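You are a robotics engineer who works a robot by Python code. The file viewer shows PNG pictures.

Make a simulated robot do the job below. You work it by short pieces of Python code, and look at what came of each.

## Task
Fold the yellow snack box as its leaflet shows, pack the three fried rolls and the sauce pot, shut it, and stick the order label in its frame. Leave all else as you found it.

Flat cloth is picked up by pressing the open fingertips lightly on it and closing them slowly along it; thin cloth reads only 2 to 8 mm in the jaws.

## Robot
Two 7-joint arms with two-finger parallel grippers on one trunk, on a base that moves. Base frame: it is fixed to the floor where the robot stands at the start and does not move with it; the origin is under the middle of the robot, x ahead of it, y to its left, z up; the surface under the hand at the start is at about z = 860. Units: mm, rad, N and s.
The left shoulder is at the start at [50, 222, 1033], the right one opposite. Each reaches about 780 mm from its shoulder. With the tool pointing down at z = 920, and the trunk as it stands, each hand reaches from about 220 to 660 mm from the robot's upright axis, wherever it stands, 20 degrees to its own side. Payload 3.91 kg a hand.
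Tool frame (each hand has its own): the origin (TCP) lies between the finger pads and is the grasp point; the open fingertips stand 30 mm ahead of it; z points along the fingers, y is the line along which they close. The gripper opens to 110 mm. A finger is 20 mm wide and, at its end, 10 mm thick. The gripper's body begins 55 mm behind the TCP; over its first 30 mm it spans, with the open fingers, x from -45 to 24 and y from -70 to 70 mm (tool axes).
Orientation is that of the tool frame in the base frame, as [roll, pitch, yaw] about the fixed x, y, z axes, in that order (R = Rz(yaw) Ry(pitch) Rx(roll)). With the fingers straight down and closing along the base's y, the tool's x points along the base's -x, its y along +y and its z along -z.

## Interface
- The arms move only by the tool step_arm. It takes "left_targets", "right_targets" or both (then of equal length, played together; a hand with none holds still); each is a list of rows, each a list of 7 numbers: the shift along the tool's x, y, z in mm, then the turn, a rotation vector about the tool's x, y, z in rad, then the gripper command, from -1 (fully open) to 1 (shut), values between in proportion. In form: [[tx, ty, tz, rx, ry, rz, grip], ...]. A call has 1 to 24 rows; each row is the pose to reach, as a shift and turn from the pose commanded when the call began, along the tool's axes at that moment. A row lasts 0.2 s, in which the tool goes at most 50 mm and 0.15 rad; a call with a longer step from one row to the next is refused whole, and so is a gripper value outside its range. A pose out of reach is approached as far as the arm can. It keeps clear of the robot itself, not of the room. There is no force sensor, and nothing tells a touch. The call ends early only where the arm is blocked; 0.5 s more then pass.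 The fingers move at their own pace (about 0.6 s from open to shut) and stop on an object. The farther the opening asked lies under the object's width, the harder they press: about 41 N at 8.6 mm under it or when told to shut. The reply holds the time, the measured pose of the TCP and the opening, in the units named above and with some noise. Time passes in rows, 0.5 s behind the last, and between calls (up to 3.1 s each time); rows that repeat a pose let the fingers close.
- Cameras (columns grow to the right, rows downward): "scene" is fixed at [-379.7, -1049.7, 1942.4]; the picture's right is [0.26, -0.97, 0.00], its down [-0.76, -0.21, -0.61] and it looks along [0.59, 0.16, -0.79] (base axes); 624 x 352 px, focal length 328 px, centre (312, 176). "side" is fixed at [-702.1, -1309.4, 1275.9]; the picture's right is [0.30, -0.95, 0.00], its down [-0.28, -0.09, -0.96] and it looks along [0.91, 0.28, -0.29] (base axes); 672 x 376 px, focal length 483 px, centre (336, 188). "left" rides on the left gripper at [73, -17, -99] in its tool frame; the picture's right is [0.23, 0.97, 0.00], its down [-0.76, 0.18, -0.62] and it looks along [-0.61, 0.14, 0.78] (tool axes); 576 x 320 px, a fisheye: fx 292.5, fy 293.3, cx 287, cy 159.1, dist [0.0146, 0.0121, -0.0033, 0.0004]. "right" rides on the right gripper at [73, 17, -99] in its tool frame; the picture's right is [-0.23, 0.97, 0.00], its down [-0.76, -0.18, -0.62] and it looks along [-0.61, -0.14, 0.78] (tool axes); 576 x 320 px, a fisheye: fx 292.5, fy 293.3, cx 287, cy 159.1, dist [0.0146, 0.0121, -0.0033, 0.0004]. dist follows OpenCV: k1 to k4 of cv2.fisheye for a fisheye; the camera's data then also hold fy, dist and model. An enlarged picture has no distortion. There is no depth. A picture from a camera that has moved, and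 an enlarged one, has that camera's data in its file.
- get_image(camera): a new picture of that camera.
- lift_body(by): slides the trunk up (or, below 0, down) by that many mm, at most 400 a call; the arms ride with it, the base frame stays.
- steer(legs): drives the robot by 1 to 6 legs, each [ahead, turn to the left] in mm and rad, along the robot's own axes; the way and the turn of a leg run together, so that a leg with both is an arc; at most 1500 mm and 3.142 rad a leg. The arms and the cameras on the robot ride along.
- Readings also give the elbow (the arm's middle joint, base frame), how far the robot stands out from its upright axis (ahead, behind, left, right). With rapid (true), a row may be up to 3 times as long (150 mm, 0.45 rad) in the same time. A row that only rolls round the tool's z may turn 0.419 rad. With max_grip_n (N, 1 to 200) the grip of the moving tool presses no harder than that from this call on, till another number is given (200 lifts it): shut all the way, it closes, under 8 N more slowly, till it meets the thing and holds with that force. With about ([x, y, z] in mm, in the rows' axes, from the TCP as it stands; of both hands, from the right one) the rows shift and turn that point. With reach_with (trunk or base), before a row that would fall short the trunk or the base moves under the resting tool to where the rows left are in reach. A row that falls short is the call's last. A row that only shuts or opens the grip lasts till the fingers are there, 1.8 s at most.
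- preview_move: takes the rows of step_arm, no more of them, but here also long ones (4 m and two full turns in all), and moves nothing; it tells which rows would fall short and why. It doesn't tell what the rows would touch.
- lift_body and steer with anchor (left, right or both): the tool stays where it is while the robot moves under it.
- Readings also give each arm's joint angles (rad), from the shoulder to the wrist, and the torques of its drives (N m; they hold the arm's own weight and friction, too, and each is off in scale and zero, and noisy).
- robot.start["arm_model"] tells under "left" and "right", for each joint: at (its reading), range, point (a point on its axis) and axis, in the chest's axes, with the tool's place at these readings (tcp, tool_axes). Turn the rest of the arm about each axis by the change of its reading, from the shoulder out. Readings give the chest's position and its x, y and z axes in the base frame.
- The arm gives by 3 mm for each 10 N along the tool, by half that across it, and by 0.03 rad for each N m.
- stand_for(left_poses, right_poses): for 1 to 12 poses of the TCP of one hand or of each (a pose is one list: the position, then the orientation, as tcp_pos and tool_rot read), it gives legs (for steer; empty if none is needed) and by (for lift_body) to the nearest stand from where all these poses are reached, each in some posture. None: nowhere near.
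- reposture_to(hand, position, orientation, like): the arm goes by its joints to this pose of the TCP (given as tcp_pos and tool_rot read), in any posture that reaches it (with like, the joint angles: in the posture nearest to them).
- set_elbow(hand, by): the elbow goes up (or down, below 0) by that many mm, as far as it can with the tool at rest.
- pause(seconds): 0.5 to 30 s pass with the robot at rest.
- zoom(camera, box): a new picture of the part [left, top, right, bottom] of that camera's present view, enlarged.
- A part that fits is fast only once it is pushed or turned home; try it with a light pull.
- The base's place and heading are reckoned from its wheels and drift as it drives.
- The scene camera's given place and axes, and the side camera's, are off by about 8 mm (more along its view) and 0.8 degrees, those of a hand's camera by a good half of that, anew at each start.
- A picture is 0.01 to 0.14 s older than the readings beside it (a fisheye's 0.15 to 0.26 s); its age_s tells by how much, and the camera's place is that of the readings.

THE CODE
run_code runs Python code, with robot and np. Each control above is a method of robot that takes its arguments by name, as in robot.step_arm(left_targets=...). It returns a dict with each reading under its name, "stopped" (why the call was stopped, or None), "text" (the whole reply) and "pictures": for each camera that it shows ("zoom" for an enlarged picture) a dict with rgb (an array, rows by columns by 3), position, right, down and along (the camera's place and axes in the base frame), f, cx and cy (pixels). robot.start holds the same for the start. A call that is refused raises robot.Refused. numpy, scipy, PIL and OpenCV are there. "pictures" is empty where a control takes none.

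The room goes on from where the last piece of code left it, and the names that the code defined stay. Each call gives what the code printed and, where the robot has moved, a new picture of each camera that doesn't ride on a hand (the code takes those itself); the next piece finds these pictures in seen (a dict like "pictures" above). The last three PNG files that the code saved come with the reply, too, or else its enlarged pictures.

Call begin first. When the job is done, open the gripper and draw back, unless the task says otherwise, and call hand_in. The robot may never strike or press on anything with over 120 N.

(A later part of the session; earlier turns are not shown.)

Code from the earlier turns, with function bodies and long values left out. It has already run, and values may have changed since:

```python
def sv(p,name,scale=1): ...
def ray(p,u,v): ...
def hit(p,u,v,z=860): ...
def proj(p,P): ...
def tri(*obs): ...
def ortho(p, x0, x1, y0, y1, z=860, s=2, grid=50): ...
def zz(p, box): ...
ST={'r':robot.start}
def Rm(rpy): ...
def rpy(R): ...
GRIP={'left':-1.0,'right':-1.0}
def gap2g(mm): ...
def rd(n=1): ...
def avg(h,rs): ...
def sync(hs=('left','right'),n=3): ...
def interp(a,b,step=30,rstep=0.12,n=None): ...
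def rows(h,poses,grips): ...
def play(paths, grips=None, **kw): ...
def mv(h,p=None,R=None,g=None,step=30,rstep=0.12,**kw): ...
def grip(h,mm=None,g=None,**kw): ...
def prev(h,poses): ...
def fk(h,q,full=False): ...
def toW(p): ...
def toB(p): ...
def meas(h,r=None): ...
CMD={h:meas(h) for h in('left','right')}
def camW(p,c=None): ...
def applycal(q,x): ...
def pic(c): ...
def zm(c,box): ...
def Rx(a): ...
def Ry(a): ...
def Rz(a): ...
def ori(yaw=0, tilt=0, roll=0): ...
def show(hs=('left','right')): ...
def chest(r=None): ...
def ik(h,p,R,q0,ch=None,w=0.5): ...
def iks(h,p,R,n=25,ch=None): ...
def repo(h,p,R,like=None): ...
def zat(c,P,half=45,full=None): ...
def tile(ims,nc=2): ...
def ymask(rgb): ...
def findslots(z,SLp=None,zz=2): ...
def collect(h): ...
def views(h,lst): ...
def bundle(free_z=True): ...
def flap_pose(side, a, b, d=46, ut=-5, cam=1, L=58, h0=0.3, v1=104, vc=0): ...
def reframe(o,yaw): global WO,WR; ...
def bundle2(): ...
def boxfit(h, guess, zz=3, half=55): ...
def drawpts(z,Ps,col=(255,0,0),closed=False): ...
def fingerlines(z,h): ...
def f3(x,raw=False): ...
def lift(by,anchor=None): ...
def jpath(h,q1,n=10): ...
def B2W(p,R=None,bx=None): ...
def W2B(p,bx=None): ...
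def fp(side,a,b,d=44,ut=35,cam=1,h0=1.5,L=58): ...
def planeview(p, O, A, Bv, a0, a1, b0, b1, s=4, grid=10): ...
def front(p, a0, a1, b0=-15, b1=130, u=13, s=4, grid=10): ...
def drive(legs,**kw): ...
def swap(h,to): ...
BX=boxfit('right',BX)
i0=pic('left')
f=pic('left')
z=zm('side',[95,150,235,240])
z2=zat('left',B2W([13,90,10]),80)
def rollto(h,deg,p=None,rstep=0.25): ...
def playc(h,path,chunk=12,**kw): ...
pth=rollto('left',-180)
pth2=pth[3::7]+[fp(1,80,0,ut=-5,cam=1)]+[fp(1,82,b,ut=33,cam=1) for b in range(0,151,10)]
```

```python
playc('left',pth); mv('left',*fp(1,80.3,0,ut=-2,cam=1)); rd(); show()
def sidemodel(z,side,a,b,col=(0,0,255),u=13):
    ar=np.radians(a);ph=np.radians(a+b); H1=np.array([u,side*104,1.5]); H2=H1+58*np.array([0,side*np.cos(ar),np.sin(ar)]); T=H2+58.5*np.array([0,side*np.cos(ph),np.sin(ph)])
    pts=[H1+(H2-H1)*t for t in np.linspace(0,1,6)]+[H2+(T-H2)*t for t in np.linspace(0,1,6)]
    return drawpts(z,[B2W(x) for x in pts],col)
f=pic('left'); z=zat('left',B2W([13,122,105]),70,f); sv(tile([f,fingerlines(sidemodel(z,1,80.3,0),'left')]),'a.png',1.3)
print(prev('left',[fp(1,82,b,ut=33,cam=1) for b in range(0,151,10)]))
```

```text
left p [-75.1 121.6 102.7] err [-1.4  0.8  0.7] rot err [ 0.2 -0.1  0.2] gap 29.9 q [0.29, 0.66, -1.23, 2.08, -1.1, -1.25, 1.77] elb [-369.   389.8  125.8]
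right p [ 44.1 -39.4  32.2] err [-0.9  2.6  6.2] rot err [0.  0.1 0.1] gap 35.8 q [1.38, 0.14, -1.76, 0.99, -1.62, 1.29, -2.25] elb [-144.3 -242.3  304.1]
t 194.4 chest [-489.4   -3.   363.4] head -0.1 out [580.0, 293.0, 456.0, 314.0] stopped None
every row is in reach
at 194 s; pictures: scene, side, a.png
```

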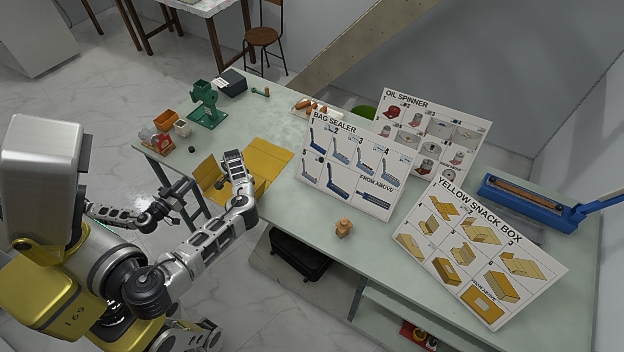

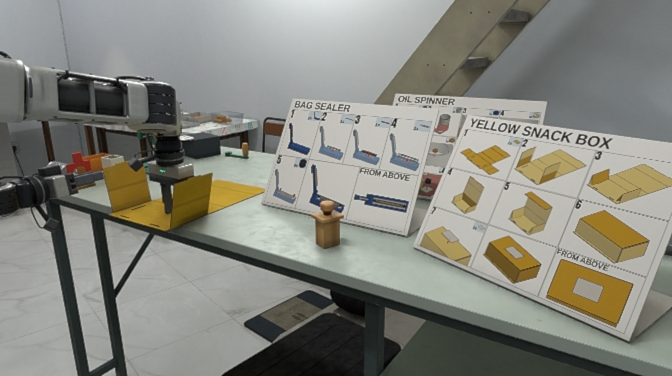

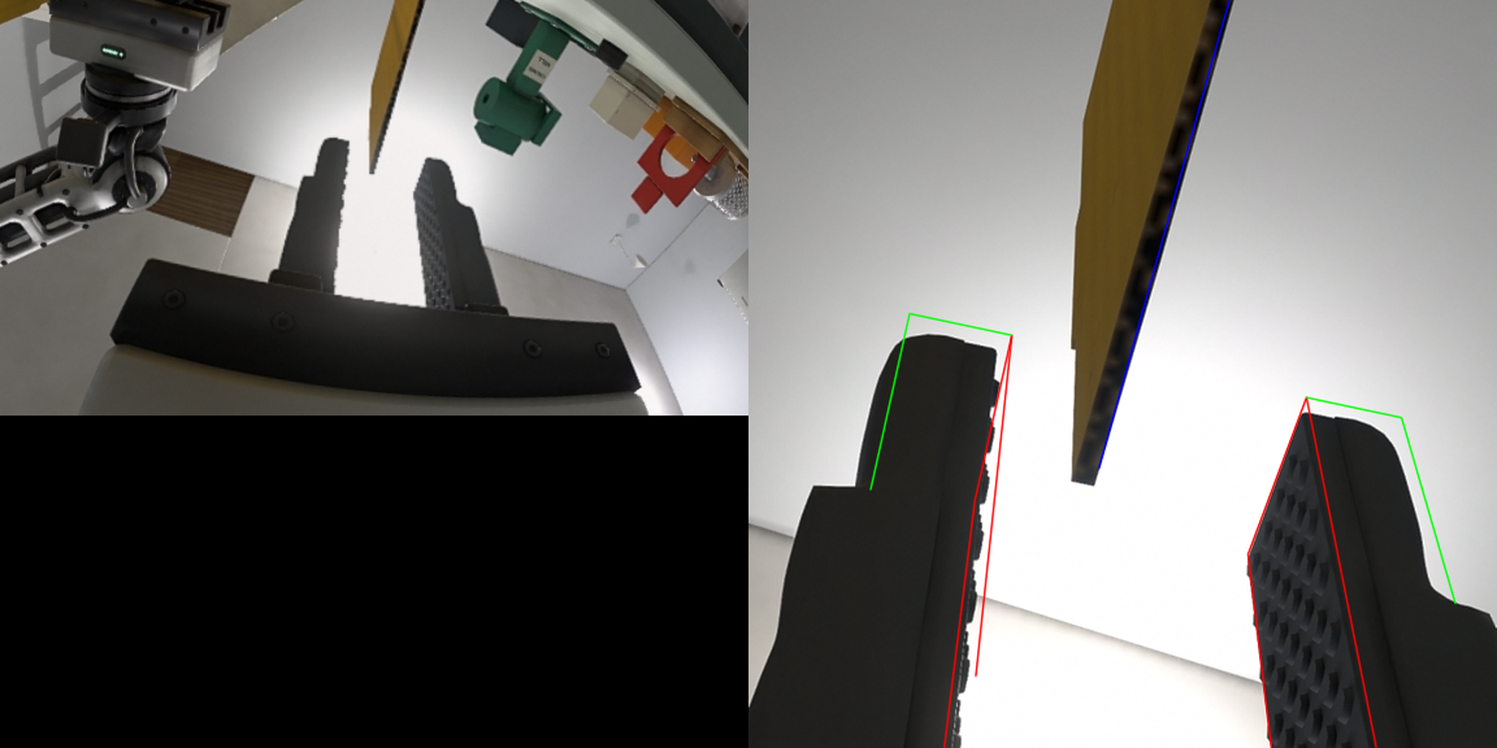

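```python
mv('left',*fp(1,80.6,0,ut=33,cam=1),step=10); grip('left',g=1,max_grip_n=10); show(['left'])
playc('left',[fp(1,min(85,80.6+b/8),b,ut=33,cam=1) for b in np.arange(5,91,5)]); rd(); show(['left']); i0=zm('side',[95,150,235,240]); print(ST['r']['left_joint torques'])
playc('left',[fp(1,85,b,ut=33,cam=1) for b in np.r_[np.arange(95,146,5),148]]); rd(); show(); print(ST['r']['left_joint torques'])
f=pic('left'); z=zat('left',B2W([13,90,35]),80,f)
sv(tile([i0,zm('side',[95,150,235,240]),f,sidemodel(z,1,85,148)]),'a.png',1.2)
```

```text
left p [-40.2 121.7 103. ] err [-1.5  1.2  0.9] rot err [ 0.1 -0.2  0.1] gap 2.5 q [0.35, 0.62, -1.19, 1.99, -1.04, -1.18, 1.77] elb [-350.7  381.   129. ]
t 197.5 chest [-489.5   -3.1  363.4] head -0.1 out [580.0, 293.0, 448.0, 314.0] stopped None
left p [-40.   66.1  63. ] err [-1.6  1.1 -0.1] rot err [-0.3 -0.2 -0.1] gap 2.5 q [0.57, 0.46, -1.52, 1.78, -1.0, -1.38, 0.28] elb [-292.3  339.9  132.9]
t 202.5 chest [-490.3   -2.3  364.6] head -0.1 out [580.0, 293.0, 393.0, 314.0] stopped None
[5.85, 1.48, 2.56, 5.3, -0.67, -0.3, 0.04]
left p [-39.8  84.3  24.9] err [-1.3  1.9  0.8] rot err [-0.1  0.1 -0. ] gap 2.5 q [0.67, 0.47, -1.72, 1.66, -0.96, -1.45, -0.53] elb [-275.4  339.3  149.4]
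right p [ 44.1 -40.7  32.9] err [-0.9  1.3  6.9] rot err [ 0.   0.1 -0.1] gap 35.8 q [1.38, 0.14, -1.76, 0.99, -1.62, 1.29, -2.25] elb [-142.5 -243.8  302.3]
t 205.9 chest [-490.1   -2.2  364.3] head -0.1 out [581.0, 293.0, 402.0, 314.0] stopped None
[7.47, 1.23, 3.33, 5.37, -1.22, -0.71, -0.04]
at 206 s; pictures: scene, side, a.png
```

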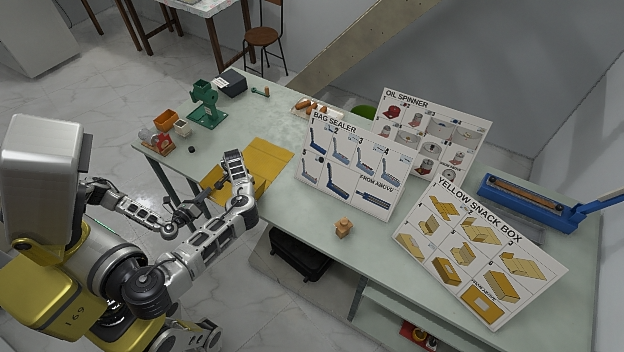

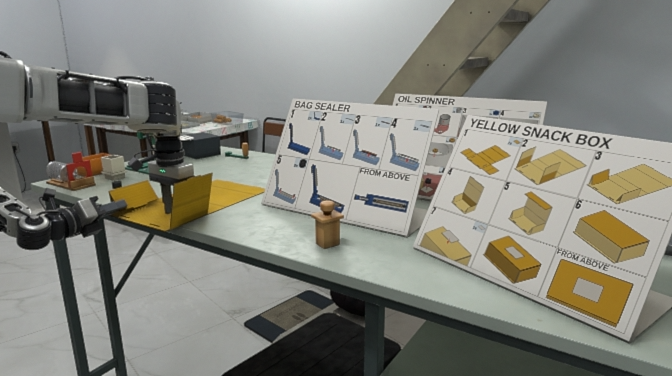

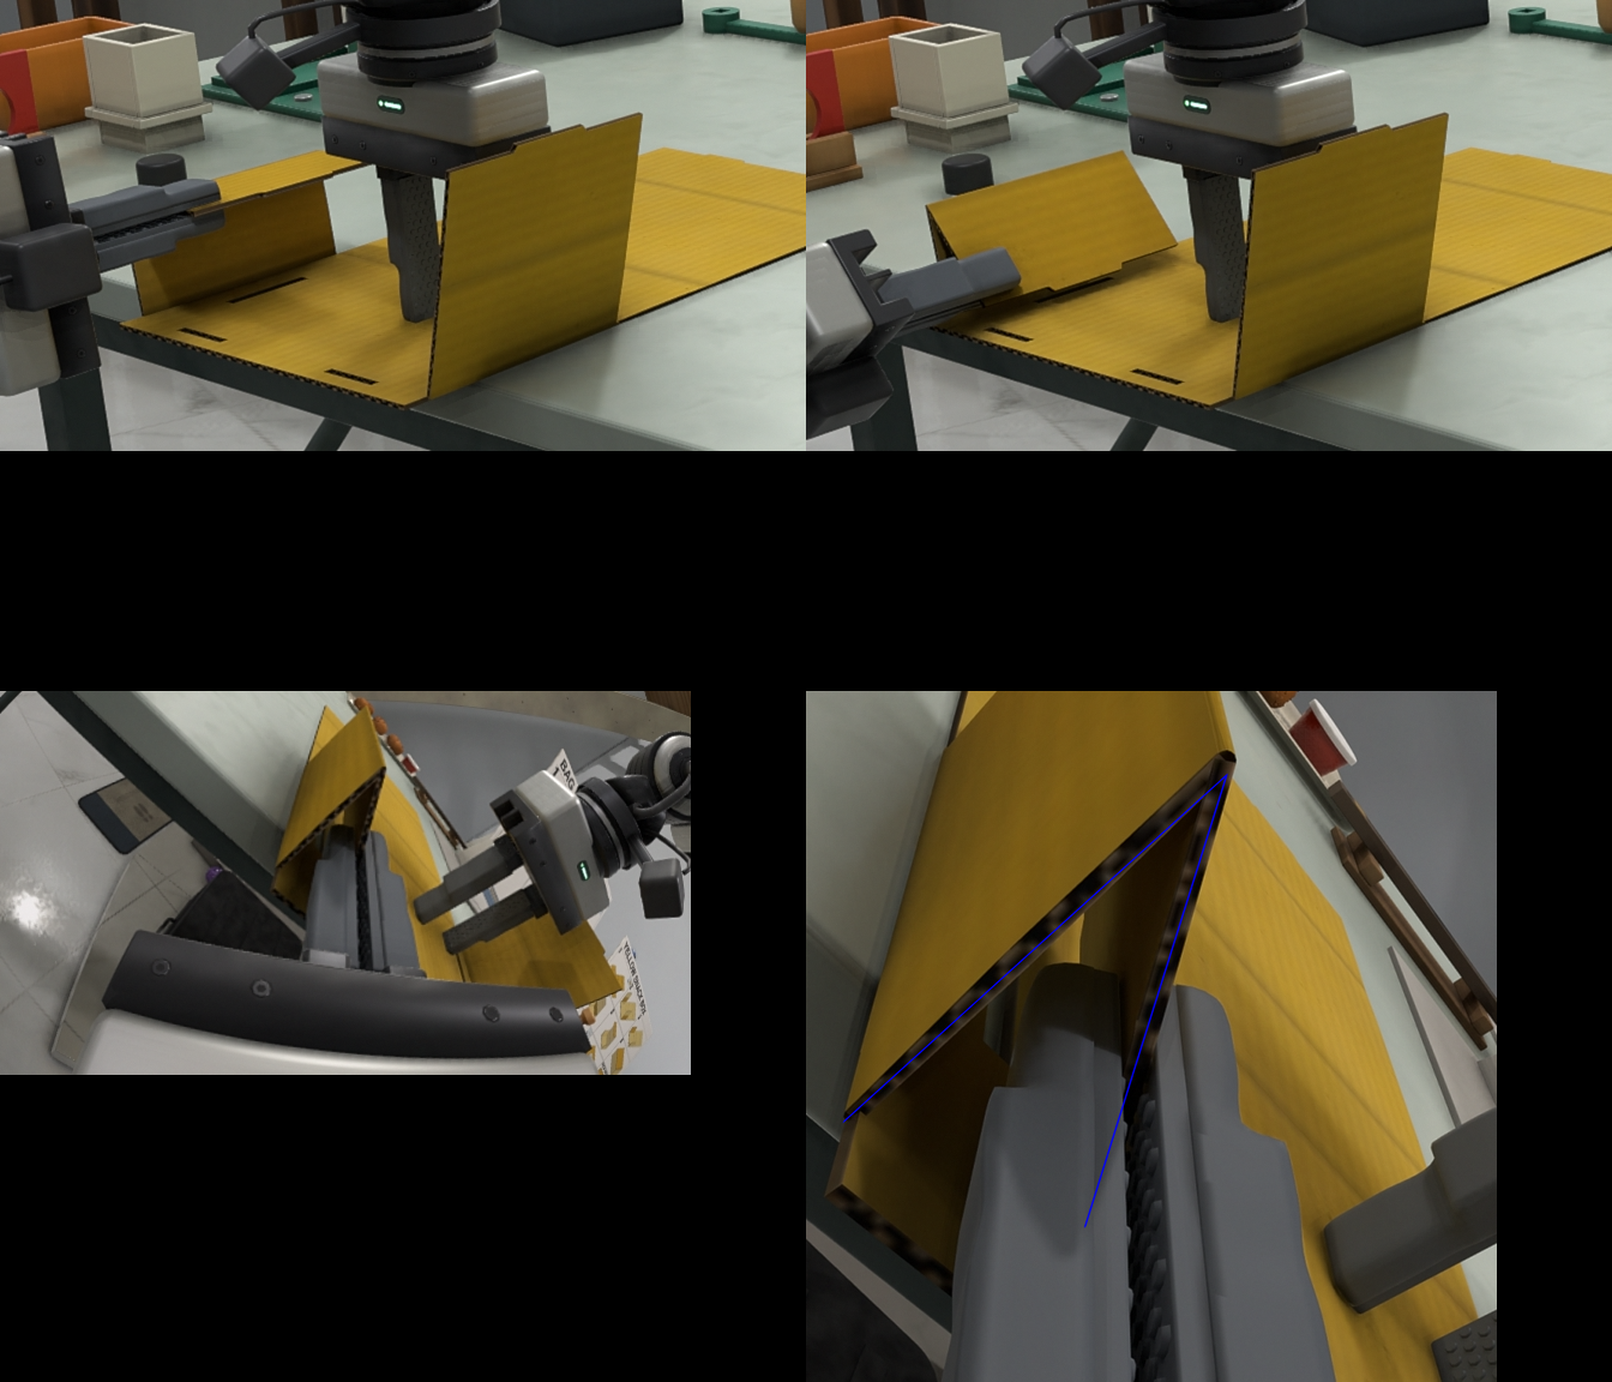

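```python
playc('left',[fp(1,82,b,ut=33,cam=1) for b in np.arange(143,102,-5)]); grip('left',26)
mv('left',*fp(1,82,103,ut=-8,cam=1),step=12)
UP=ori(0,90,180)
mv('left',*B2W([-60,95,45],UP),g=gap2g(60)); rd(); show()
f=pic('left'); z=zat('left',B2W([13,85,35]),100,f); sv(tile([f,front(z,-130,-30,-10,90,s=6)]),'a.png',1.2)
```

```text
left p [-102.6   95.7   44.6] err [-1.   1.3 -0.4] rot err [-0.3 -0.3 -0.2] gap 60.5 q [0.69, 0.55, -1.87, 1.89, -1.0, -1.65, -1.23] elb [-280.5  360.5  155.5]
right p [ 44.1 -40.7  32.9] err [-0.9  1.3  6.9] rot err [ 0.   0.1 -0.1] gap 35.8 q [1.38, 0.14, -1.75, 1.0, -1.62, 1.29, -2.25] elb [-146.5 -242.   303.1]
t 213.3 chest [-490.9   -2.8  362.5] head -0.1 out [580.0, 293.0, 425.0, 314.0] stopped None
at 213 s; pictures: scene, side, a.png
```

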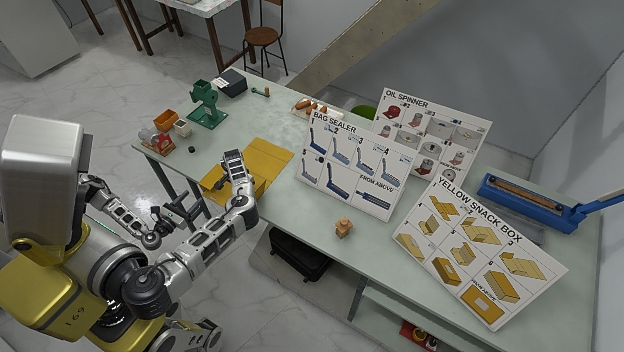

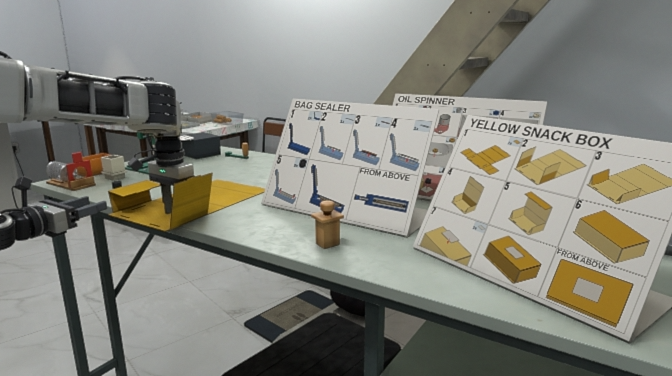

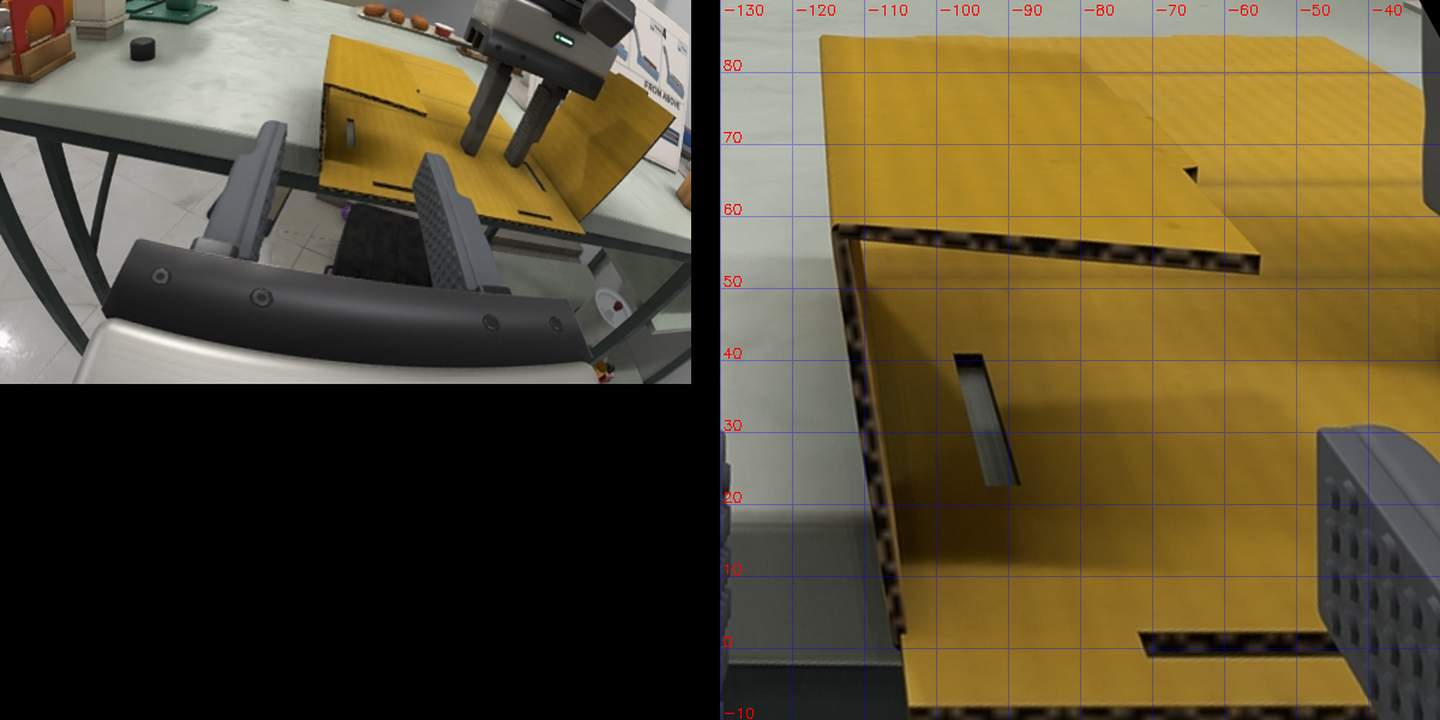

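```python
def peg(a,b,d=45,ao=None,clr=1.0):
    ar=np.radians(a);ph=np.radians(a+b)
    H2=np.array([104+58*np.cos(ar),1.5+58*np.sin(ar)]); dv=np.array([np.cos(ph),np.sin(ph)]); n=np.array([np.sin(ph),-np.cos(ph)])
    C=H2+d*dv+1.4*n; zc=C[1]+10
    ao=np.radians(a if ao is None else ao); zt=min(zc+10,59.5) if ao<np.pi/2 else zc-10
    vo=104+(zt-1.5)/np.tan(ao)+1.4+clr
    tip=H2+61.8*dv
    return C[0],vo,zc,tip
for a,b in[(82,102),(83,110),(84,120),(84,130),(84,140),(83,150),(82,156),(82,160),(84,161),(87,161.3),(90,161.5),(92,161.3)]:
    vi,vo,zc,tip=peg(a,b); print(a,b,'vi %.1f vo %.1f gap %.1f z %.1f'%(vi,vo,vo-vi,zc),'tip s %.1f z %.1f'%(104-tip[0],tip[1]))
def pegpose(side,vi,gap,zc,ut=68): return B2W([ut-30,side*(vi+gap/2),zc],UP)
vi,vo,zc,_=peg(82,102)
mv('left',*pegpose(1,vi,48,zc+8,ut=-10),g=gap2g(48)); mv('left',*pegpose(1,vi,48,zc+8),step=15); rd(); show()
sv(tile([pic('left'),zm('side',[95,150,235,240])]),'a.png',1.3)
```

```text
82 102 vi 67.1 vo 114.6 gap 47.5 z 67.2 tip s 53.6 z 54.6
83 110 vi 66.9 vo 113.5 gap 46.6 z 60.3 tip s 53.1 z 45.2
84 120 vi 68.4 vo 112.5 gap 44.1 z 52.2 tip s 50.4 z 34.0
84 130 vi 72.0 vo 112.0 gap 40.1 z 45.2 tip s 45.2 z 24.6
84 140 vi 76.7 vo 111.4 gap 34.7 z 38.9 tip s 38.4 z 16.3
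83 150 vi 82.9 vo 111.6 gap 28.7 z 34.0 tip s 30.1 z 9.7
82 156 vi 87.0 vo 112.0 gap 25.0 z 31.5 tip s 24.7 z 6.5
82 160 vi 89.7 vo 111.8 gap 22.1 z 29.9 tip s 20.9 z 4.4
84 161 vi 89.8 vo 110.3 gap 20.6 z 29.0 tip s 20.1 z 3.2
87 161.3 vi 89.1 vo 108.3 gap 19.2 z 28.1 tip s 19.8 z 2.0
90 161.5 vi 88.4 vo 106.4 gap 18.0 z 27.3 tip s 19.6 z 0.9
92 161.3 vi 87.7 vo 105.9 gap 18.2 z 26.8 tip s 19.8 z 0.3
left p [-4.8 91.9 76.2] err [-1.3  0.8  1. ] rot err [-0.1 -0.2 -0.1] gap 47.8 q [0.85, 0.52, -1.75, 1.77, -0.81, -1.45, -1.22] elb [-243.2  350.9  182.1]
right p [ 44.1 -40.7  32.9] err [-0.9  1.3  6.9] rot err [ 0.   0.1 -0.1] gap 35.8 q [1.38, 0.14, -1.76, 0.99, -1.62, 1.29, -2.25] elb [-146.5 -242.   303.1]
t 216.3 chest [-490.4   -2.   363.8] head -0.1 out [580.0, 293.0, 414.0, 314.0] stopped None
at 216 s; pictures: scene, side, a.png
```

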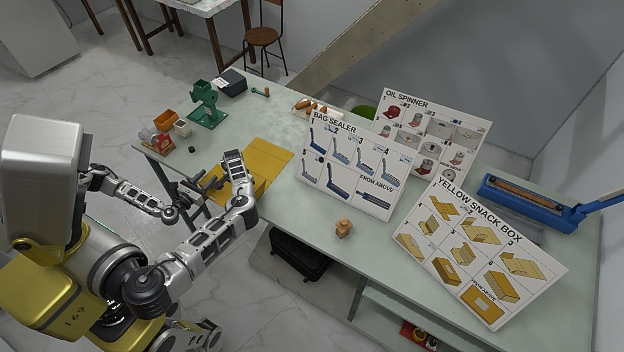

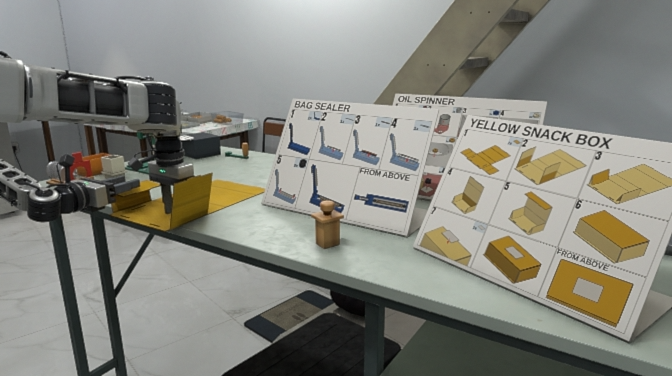

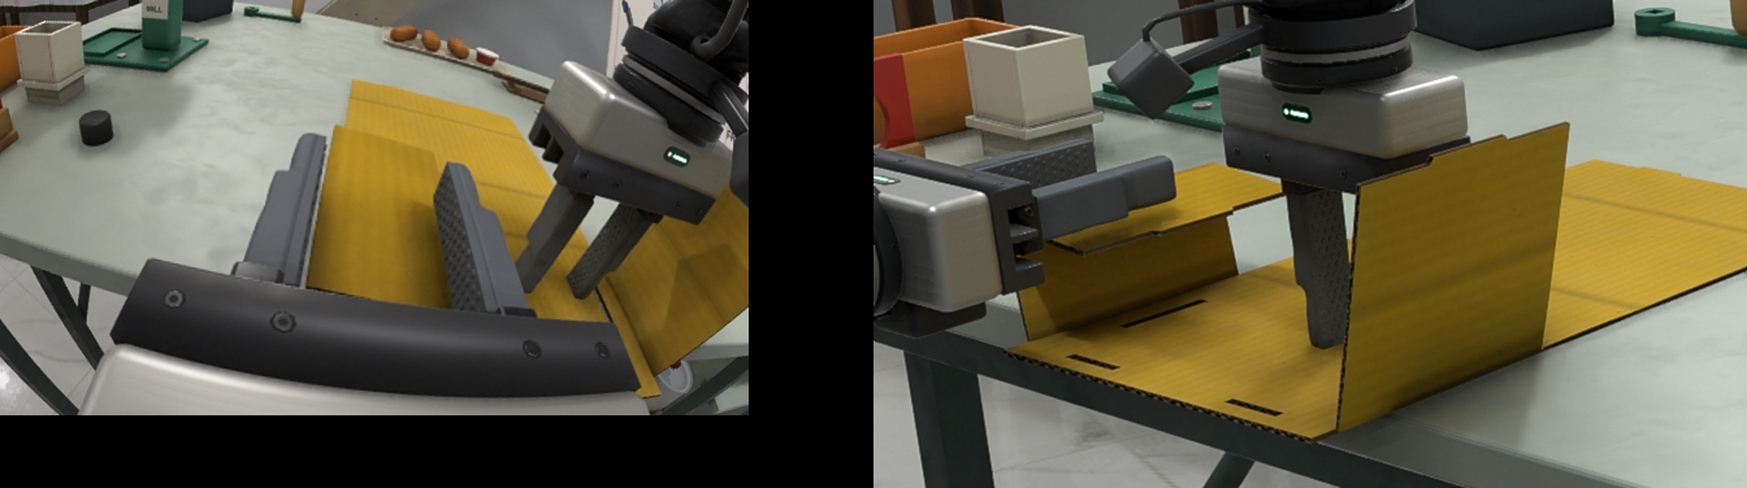

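```python
def pegsteps(h,side,steps):
    for vi,gap,zc in steps:
        P=interp(CMD[h],pegpose(side,vi,gap,zc),step=3); play({h:P},{h:gap2g(gap)})
pegsteps('left',1,[(67,48,67),(66.9,48,60),(68.4,44.5,52),(71.5,41,46),(74.5,37.5,41.5),(78,34,38),(81.5,30.5,35),(85,27,32.5)])
rd(); show()
f=pic('left'); z=zat('left',B2W([40,90,30]),80,f); sv(tile([z,zm('side',[105,185,180,227])]),'a.png',1.3)
```

```text
left p [-4.1 99.3 32.3] err [-0.6  0.7 -0.2] rot err [-0.1 -0.1 -0. ] gap 26.4 q [0.79, 0.49, -1.77, 1.62, -0.88, -1.41, -1.12] elb [-256.1  345.4  170.6]
right p [ 44.1 -40.7  32.9] err [-0.9  1.3  6.9] rot err [ 0.   0.1 -0.1] gap 35.8 q [1.38, 0.14, -1.76, 0.99, -1.62, 1.29, -2.25] elb [-146.5 -242.   303.1]
t 224.6 chest [-490.5   -2.   363.8] head -0.1 out [580.0, 293.0, 410.0, 314.0] stopped None
at 225 s; pictures: scene, side, a.png
```

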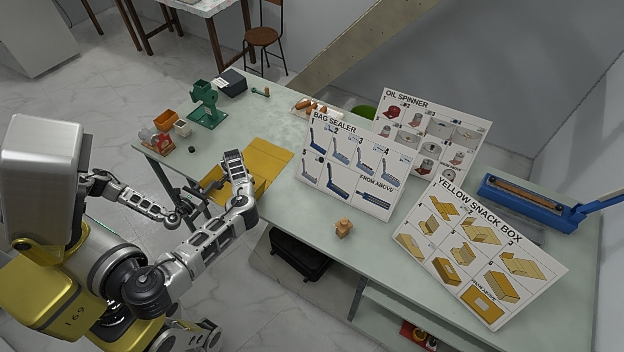

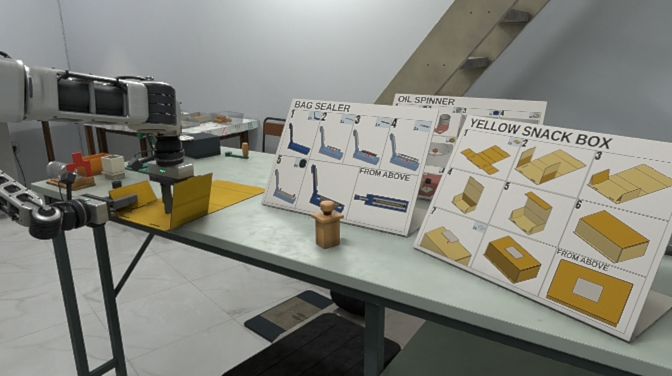

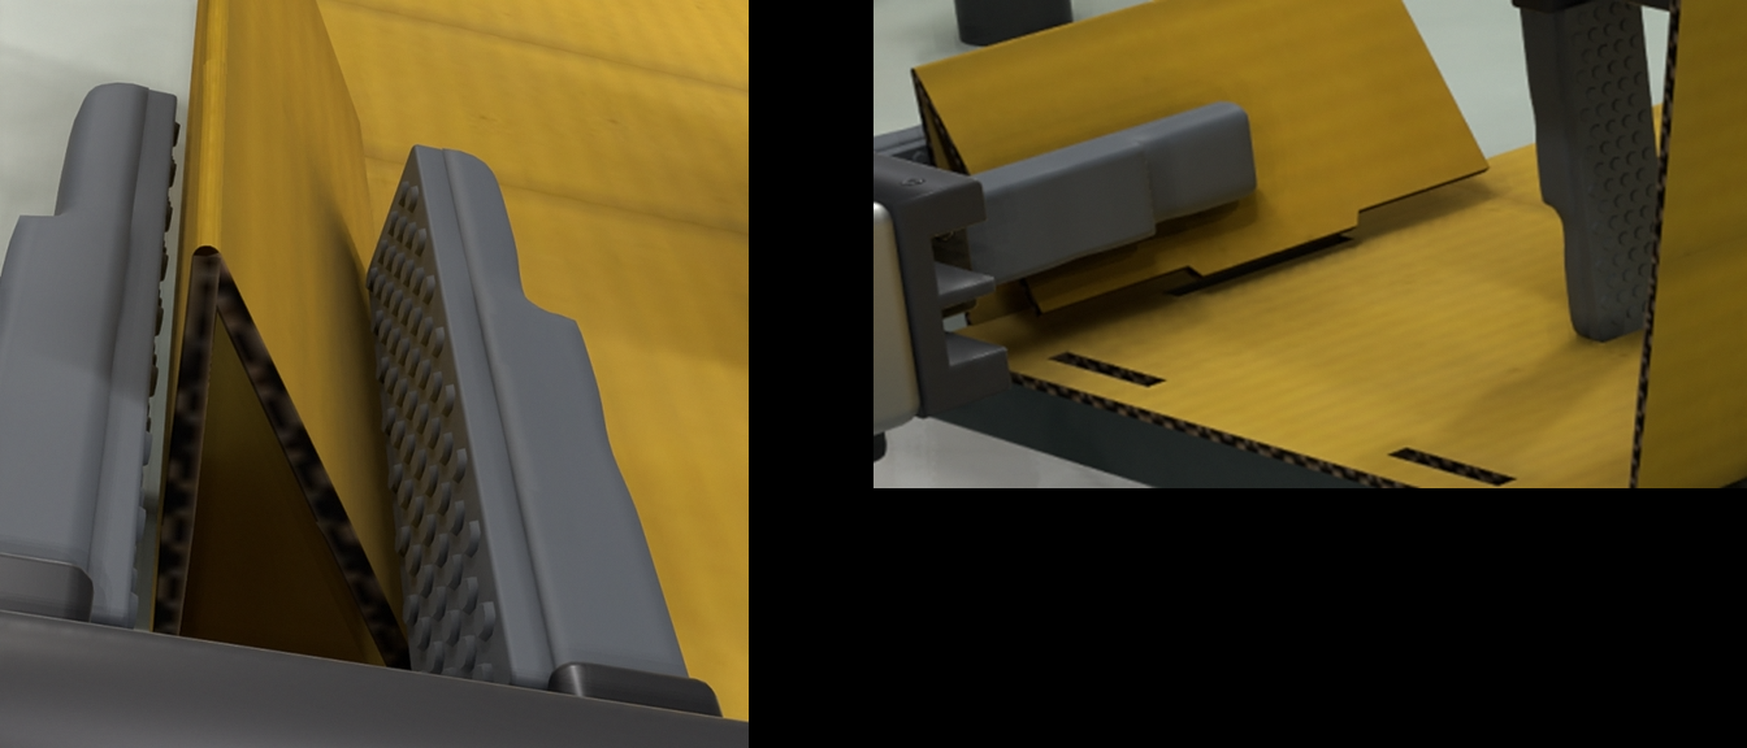

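```python
ims=[]
for st in[(88.5,23,30.5),(88.5,19.5,28.5)]:
    pegsteps('left',1,[st]); rd(); show(['left'])
    ims+=[front(zat('left',B2W([13,100,35]),80),-125,-70,10,70,s=6.2),zm('side',[105,185,180,227])]
sv(tile(ims),'a.png',1.3)
```

```text
left p [ -4.9 100.3  30.4] err [-1.4  0.2 -0.1] rot err [-0.1 -0.1 -0.3] gap 23.3 q [0.79, 0.49, -1.77, 1.62, -0.88, -1.41, -1.11] elb [-252.3  345.9  168.3]
t 225.8 chest [-490.5   -2.   363.8] head -0.1 out [580.0, 293.0, 410.0, 314.0] stopped None
left p [-5.2 99.8 27.6] err [-1.6  1.5 -0.9] rot err [-0.2 -0.3 -0. ] gap 23.1 q [0.78, 0.48, -1.77, 1.61, -0.89, -1.41, -1.1] elb [-255.5  343.4  166.7]
t 227.1 chest [-490.4   -2.   363.7] head -0.1 out [580.0, 293.0, 408.0, 314.0] stopped None
at 227 s; pictures: scene, side, a.png
```

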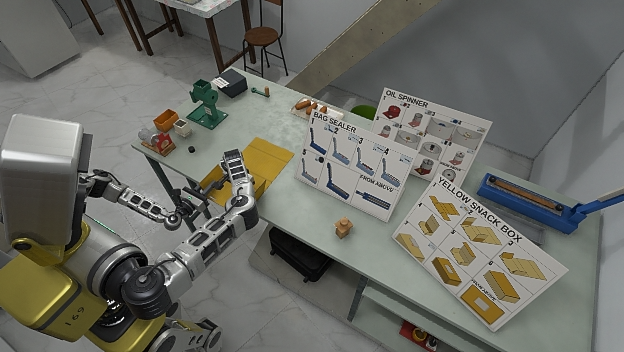

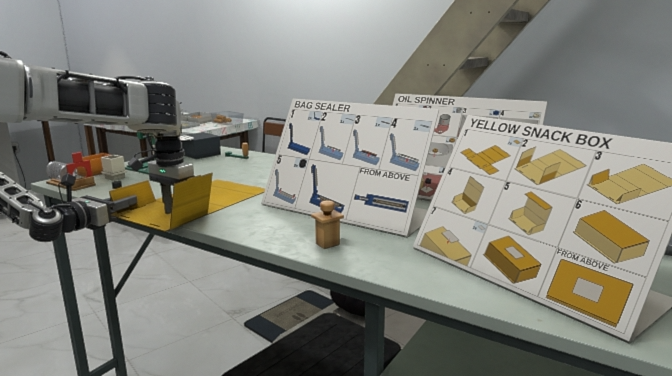

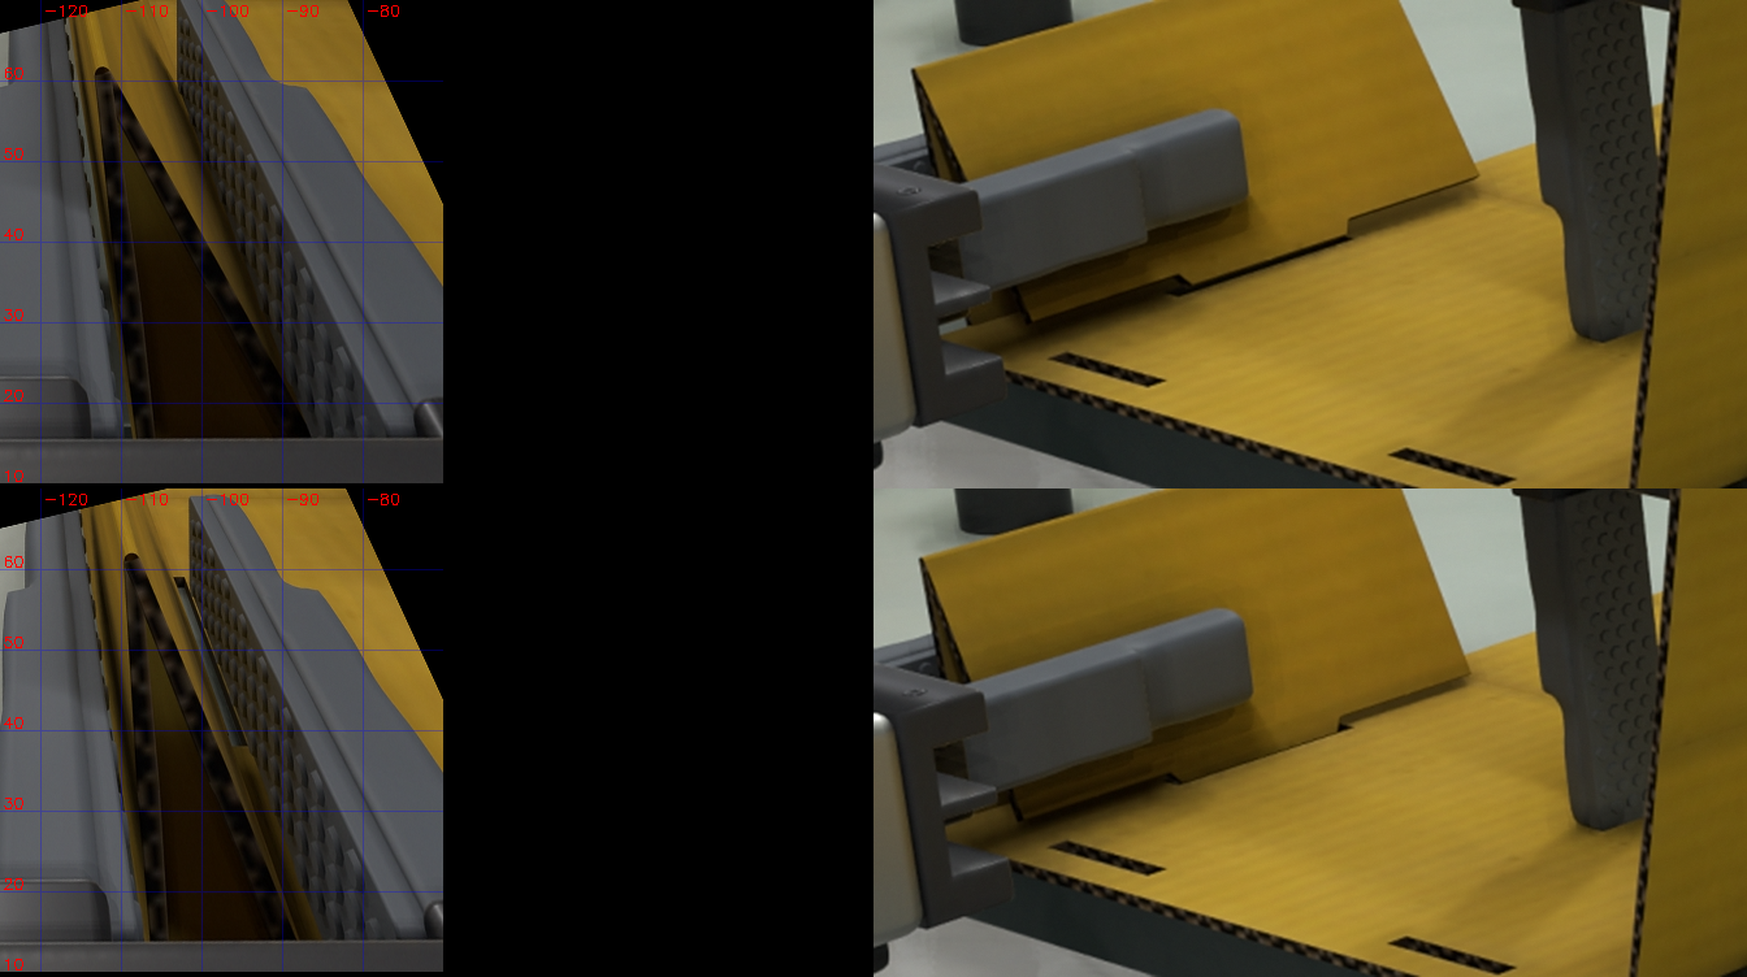

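```python
rd(2); show(['left']); print(GRIP, ST['r']['left_joint torques'])
z=zat('left',B2W([40,95,25]),60); sv(tile([fingerlines(z,'left'),zm('scene',[195,160,245,188])]),'a.png',1.5)
```

```text
left p [-4.5 99.8 28.9] err [-0.9  1.5  0.4] rot err [-0.2 -0.3 -0.1] gap 19.8 q [0.78, 0.48, -1.77, 1.61, -0.89, -1.41, -1.1] elb [-256.5  346.2  165.1]
t 228.1 chest [-490.4   -2.   363.8] head -0.1 out [580.0, 293.0, 408.0, 314.0] stopped None
{'left': 0.6454545454545455, 'right': 0.34545454545454546} [7.21, 0.43, 2.69, 4.19, -0.73, -0.38, 0.08]
at 228 s; pictures: scene, side, a.png
```

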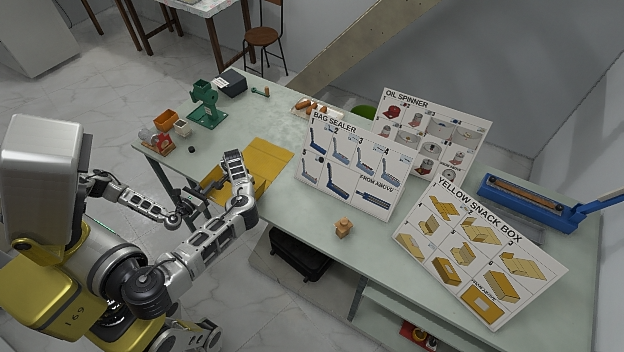

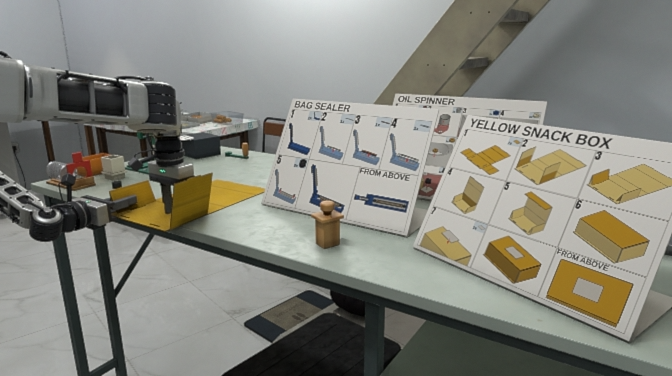

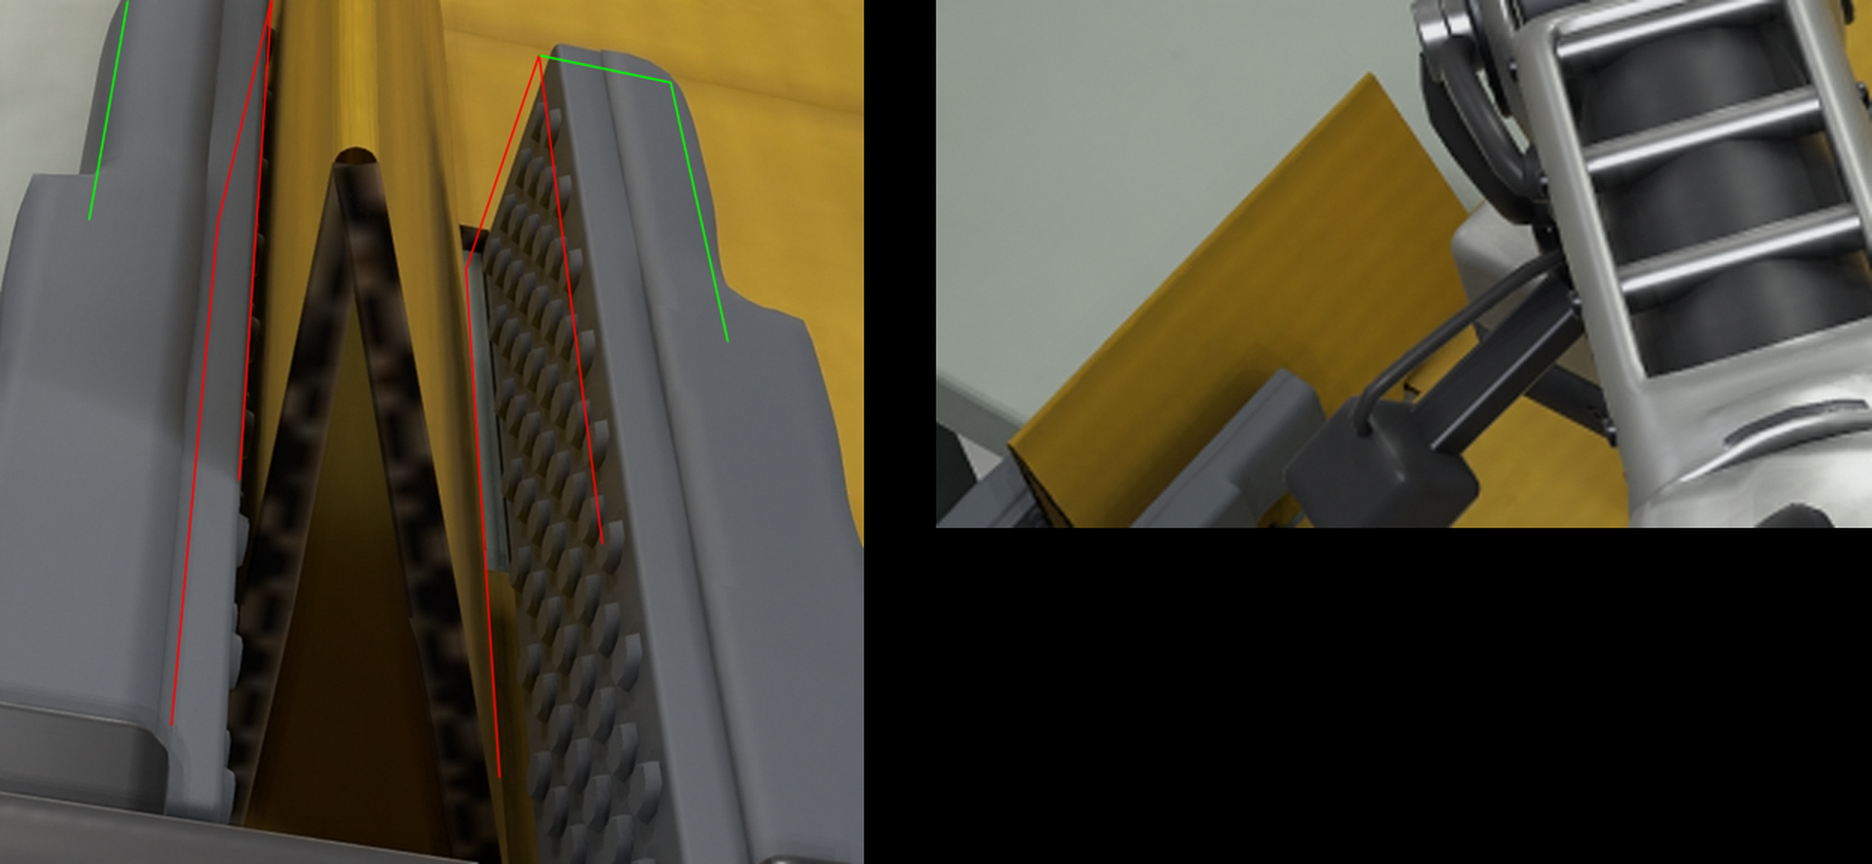

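```python
pegsteps('left',1,[(85,19.5,28.5)]); rd(); show(['left']); i0=zm('side',[105,185,180,227])
mv('left',*pegpose(1,86.5,19.5,28.5)); grip('left',45); mv('left',*pegpose(1,74,45,35,ut=-25),step=15); rd(4); show()
f=pic('left'); z=zat('left',B2W([13,95,30]),80,f); sv(tile([i0,zm('side',[105,185,180,227]),front(z,-125,-55,-10,75,s=7),z]),'a.png',1.2)
```

```text
left p [-4.2 98.8 28.9] err [-0.7  4.   0.4] rot err [-0.2 -0.3 -0. ] gap 20.2 q [0.78, 0.47, -1.77, 1.6, -0.89, -1.41, -1.11] elb [-254.6  341.2  166.3]
t 229.3 chest [-490.6   -1.6  363.8] head -0.1 out [580.0, 293.0, 407.0, 314.0] stopped None
left p [-98.5  98.   34.4] err [-2.   2.1 -0.6] rot err [ 0.2 -0.2  0.3] gap 45.4 q [0.67, 0.54, -1.85, 1.85, -1.01, -1.63, -1.21] elb [-284.3  359.6  152.1]
right p [ 44.1 -40.7  32.9] err [-0.9  1.3  6.9] rot err [ 0.   0.1 -0.1] gap 35.8 q [1.38, 0.14, -1.76, 0.99, -1.62, 1.29, -2.25] elb [-146.5 -242.   303.1]
t 234.1 chest [-490.4   -2.   363.5] head -0.1 out [580.0, 293.0, 422.0, 314.0] stopped None
at 234 s; pictures: scene, side, a.png
```

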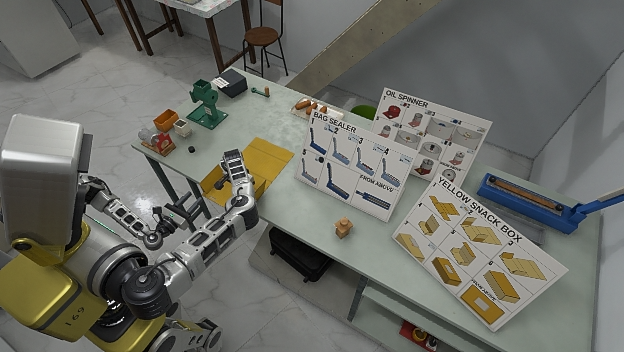

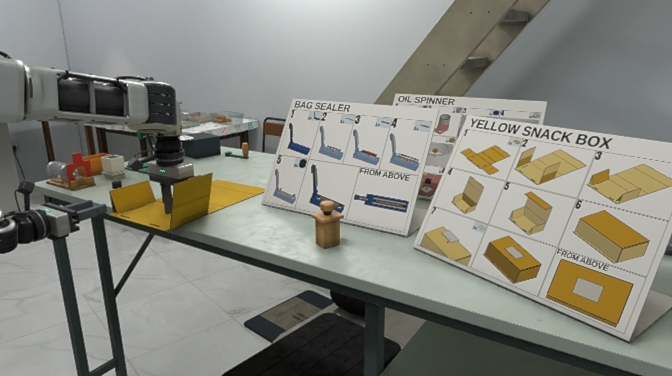

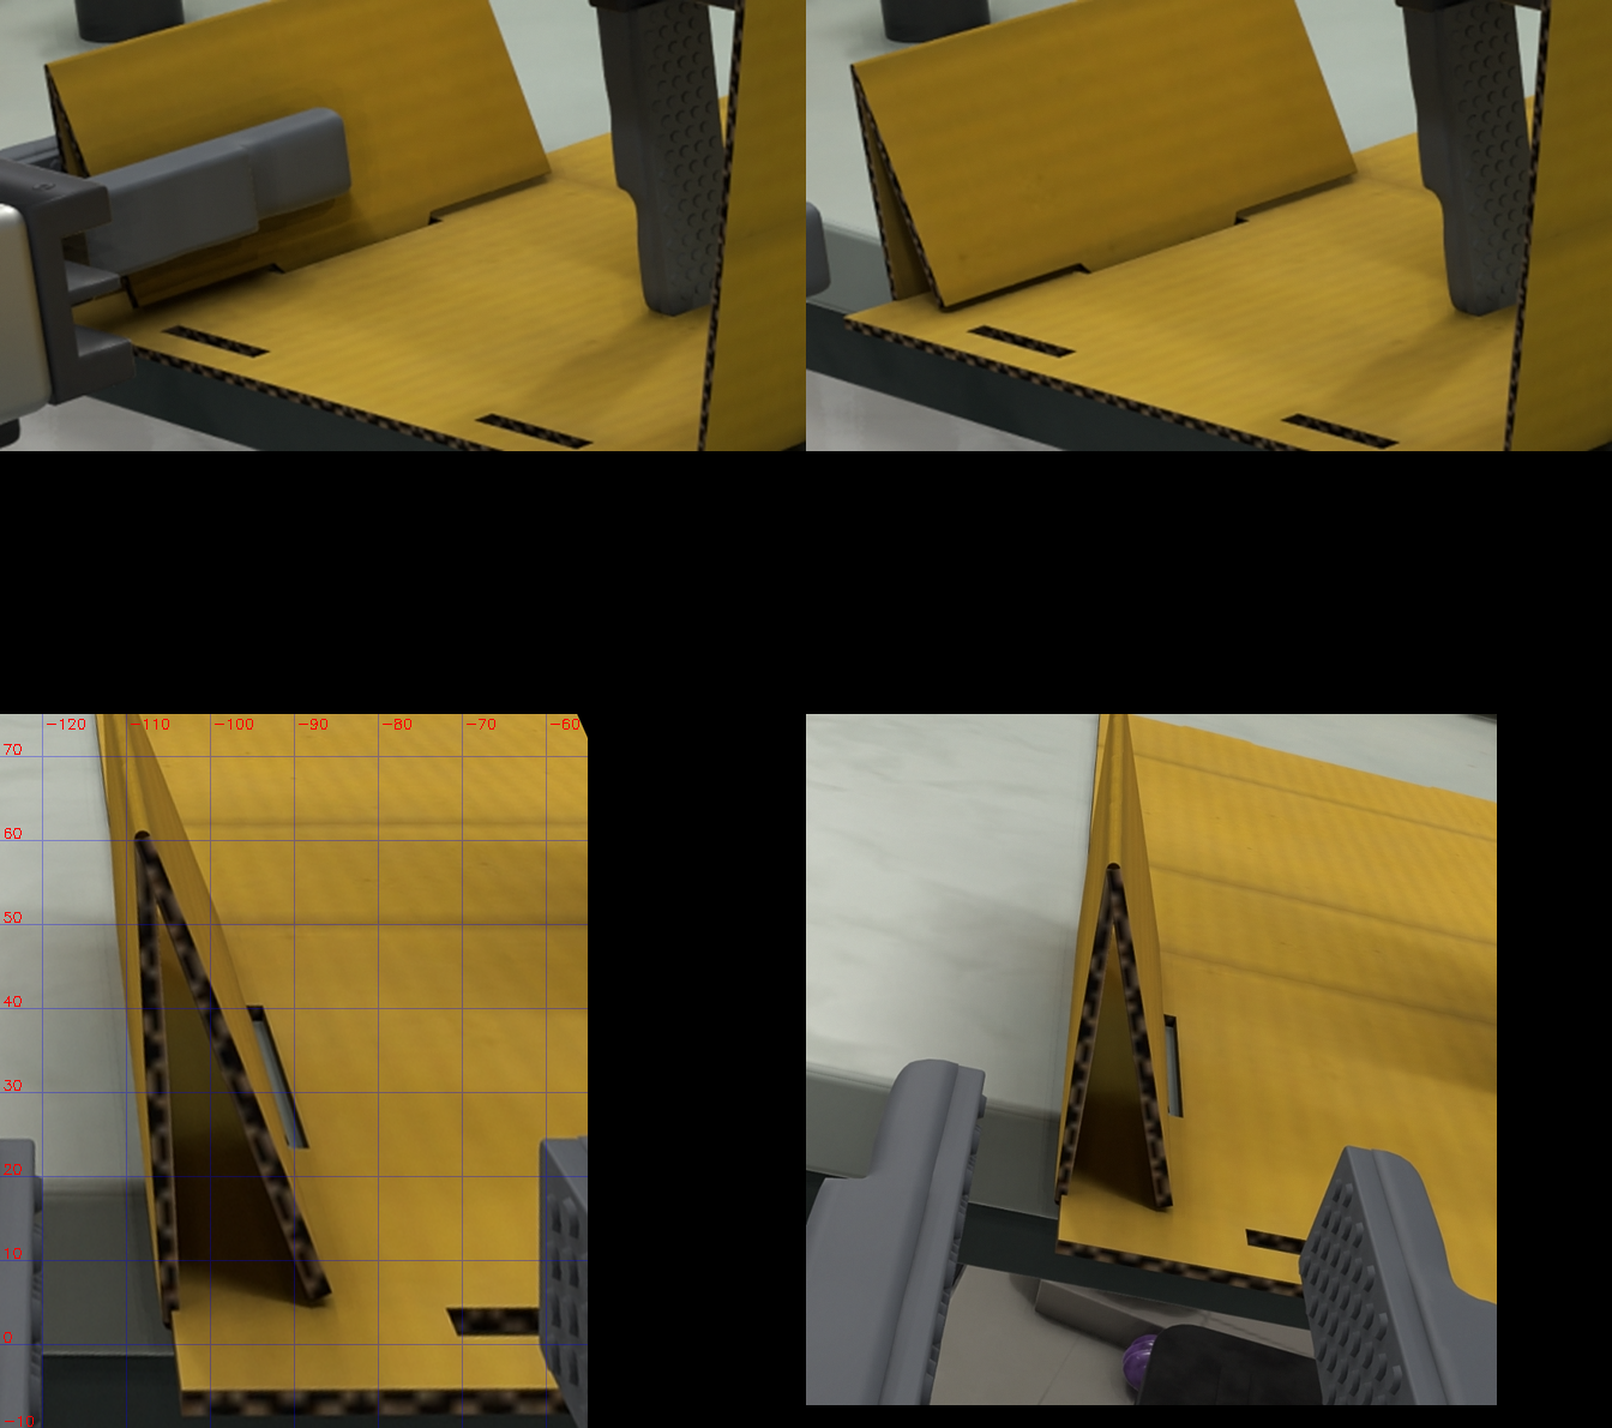

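```python
mv('left',[-150,268,80],flap_pose(1,0,0,cam=-1)[1],g=gap2g(24))
mv('right',[45,-40,60],step=10); mv('right',[35,-38,200]); mv('right',[-158,-260,260],g=gap2g(30))
swap('right','level'); swap('left','top'); show()
mv('left',[-70,0,200],ori(0,0),g=-1); rd()
BX=boxfit('left',BX); sv(pic('left'),'a.png',2)
```

```text
left p [-158.1  259.6  260.7] err [0. 0. 0.] rot err [0. 0. 0.] gap 24.4 q [1.84, 1.2, -1.56, 2.22, -1.33, 1.72, -2.12] elb [-323.5  494.3  402.3]
right p [-158.7 -267.8   69. ] err [ 1.3 -0.3 -0.7] rot err [-0.1  0.   0. ] gap 29.9 q [0.16, 1.19, -1.43, 2.15, -1.36, -1.38, 0.59] elb [-409.9 -491.9  239.2]
t 251.7 chest [-488.7   -2.2  369.9] head -0.1 out [381.0, 293.0, 553.0, 554.0] stopped None
box [-39.79, -1.8, 0.68] slots [1, 2, 3] res [-0.3  0.4  0.1 -0.5  0.2  0.1]
at 255 s; pictures: scene, side, a.png
```

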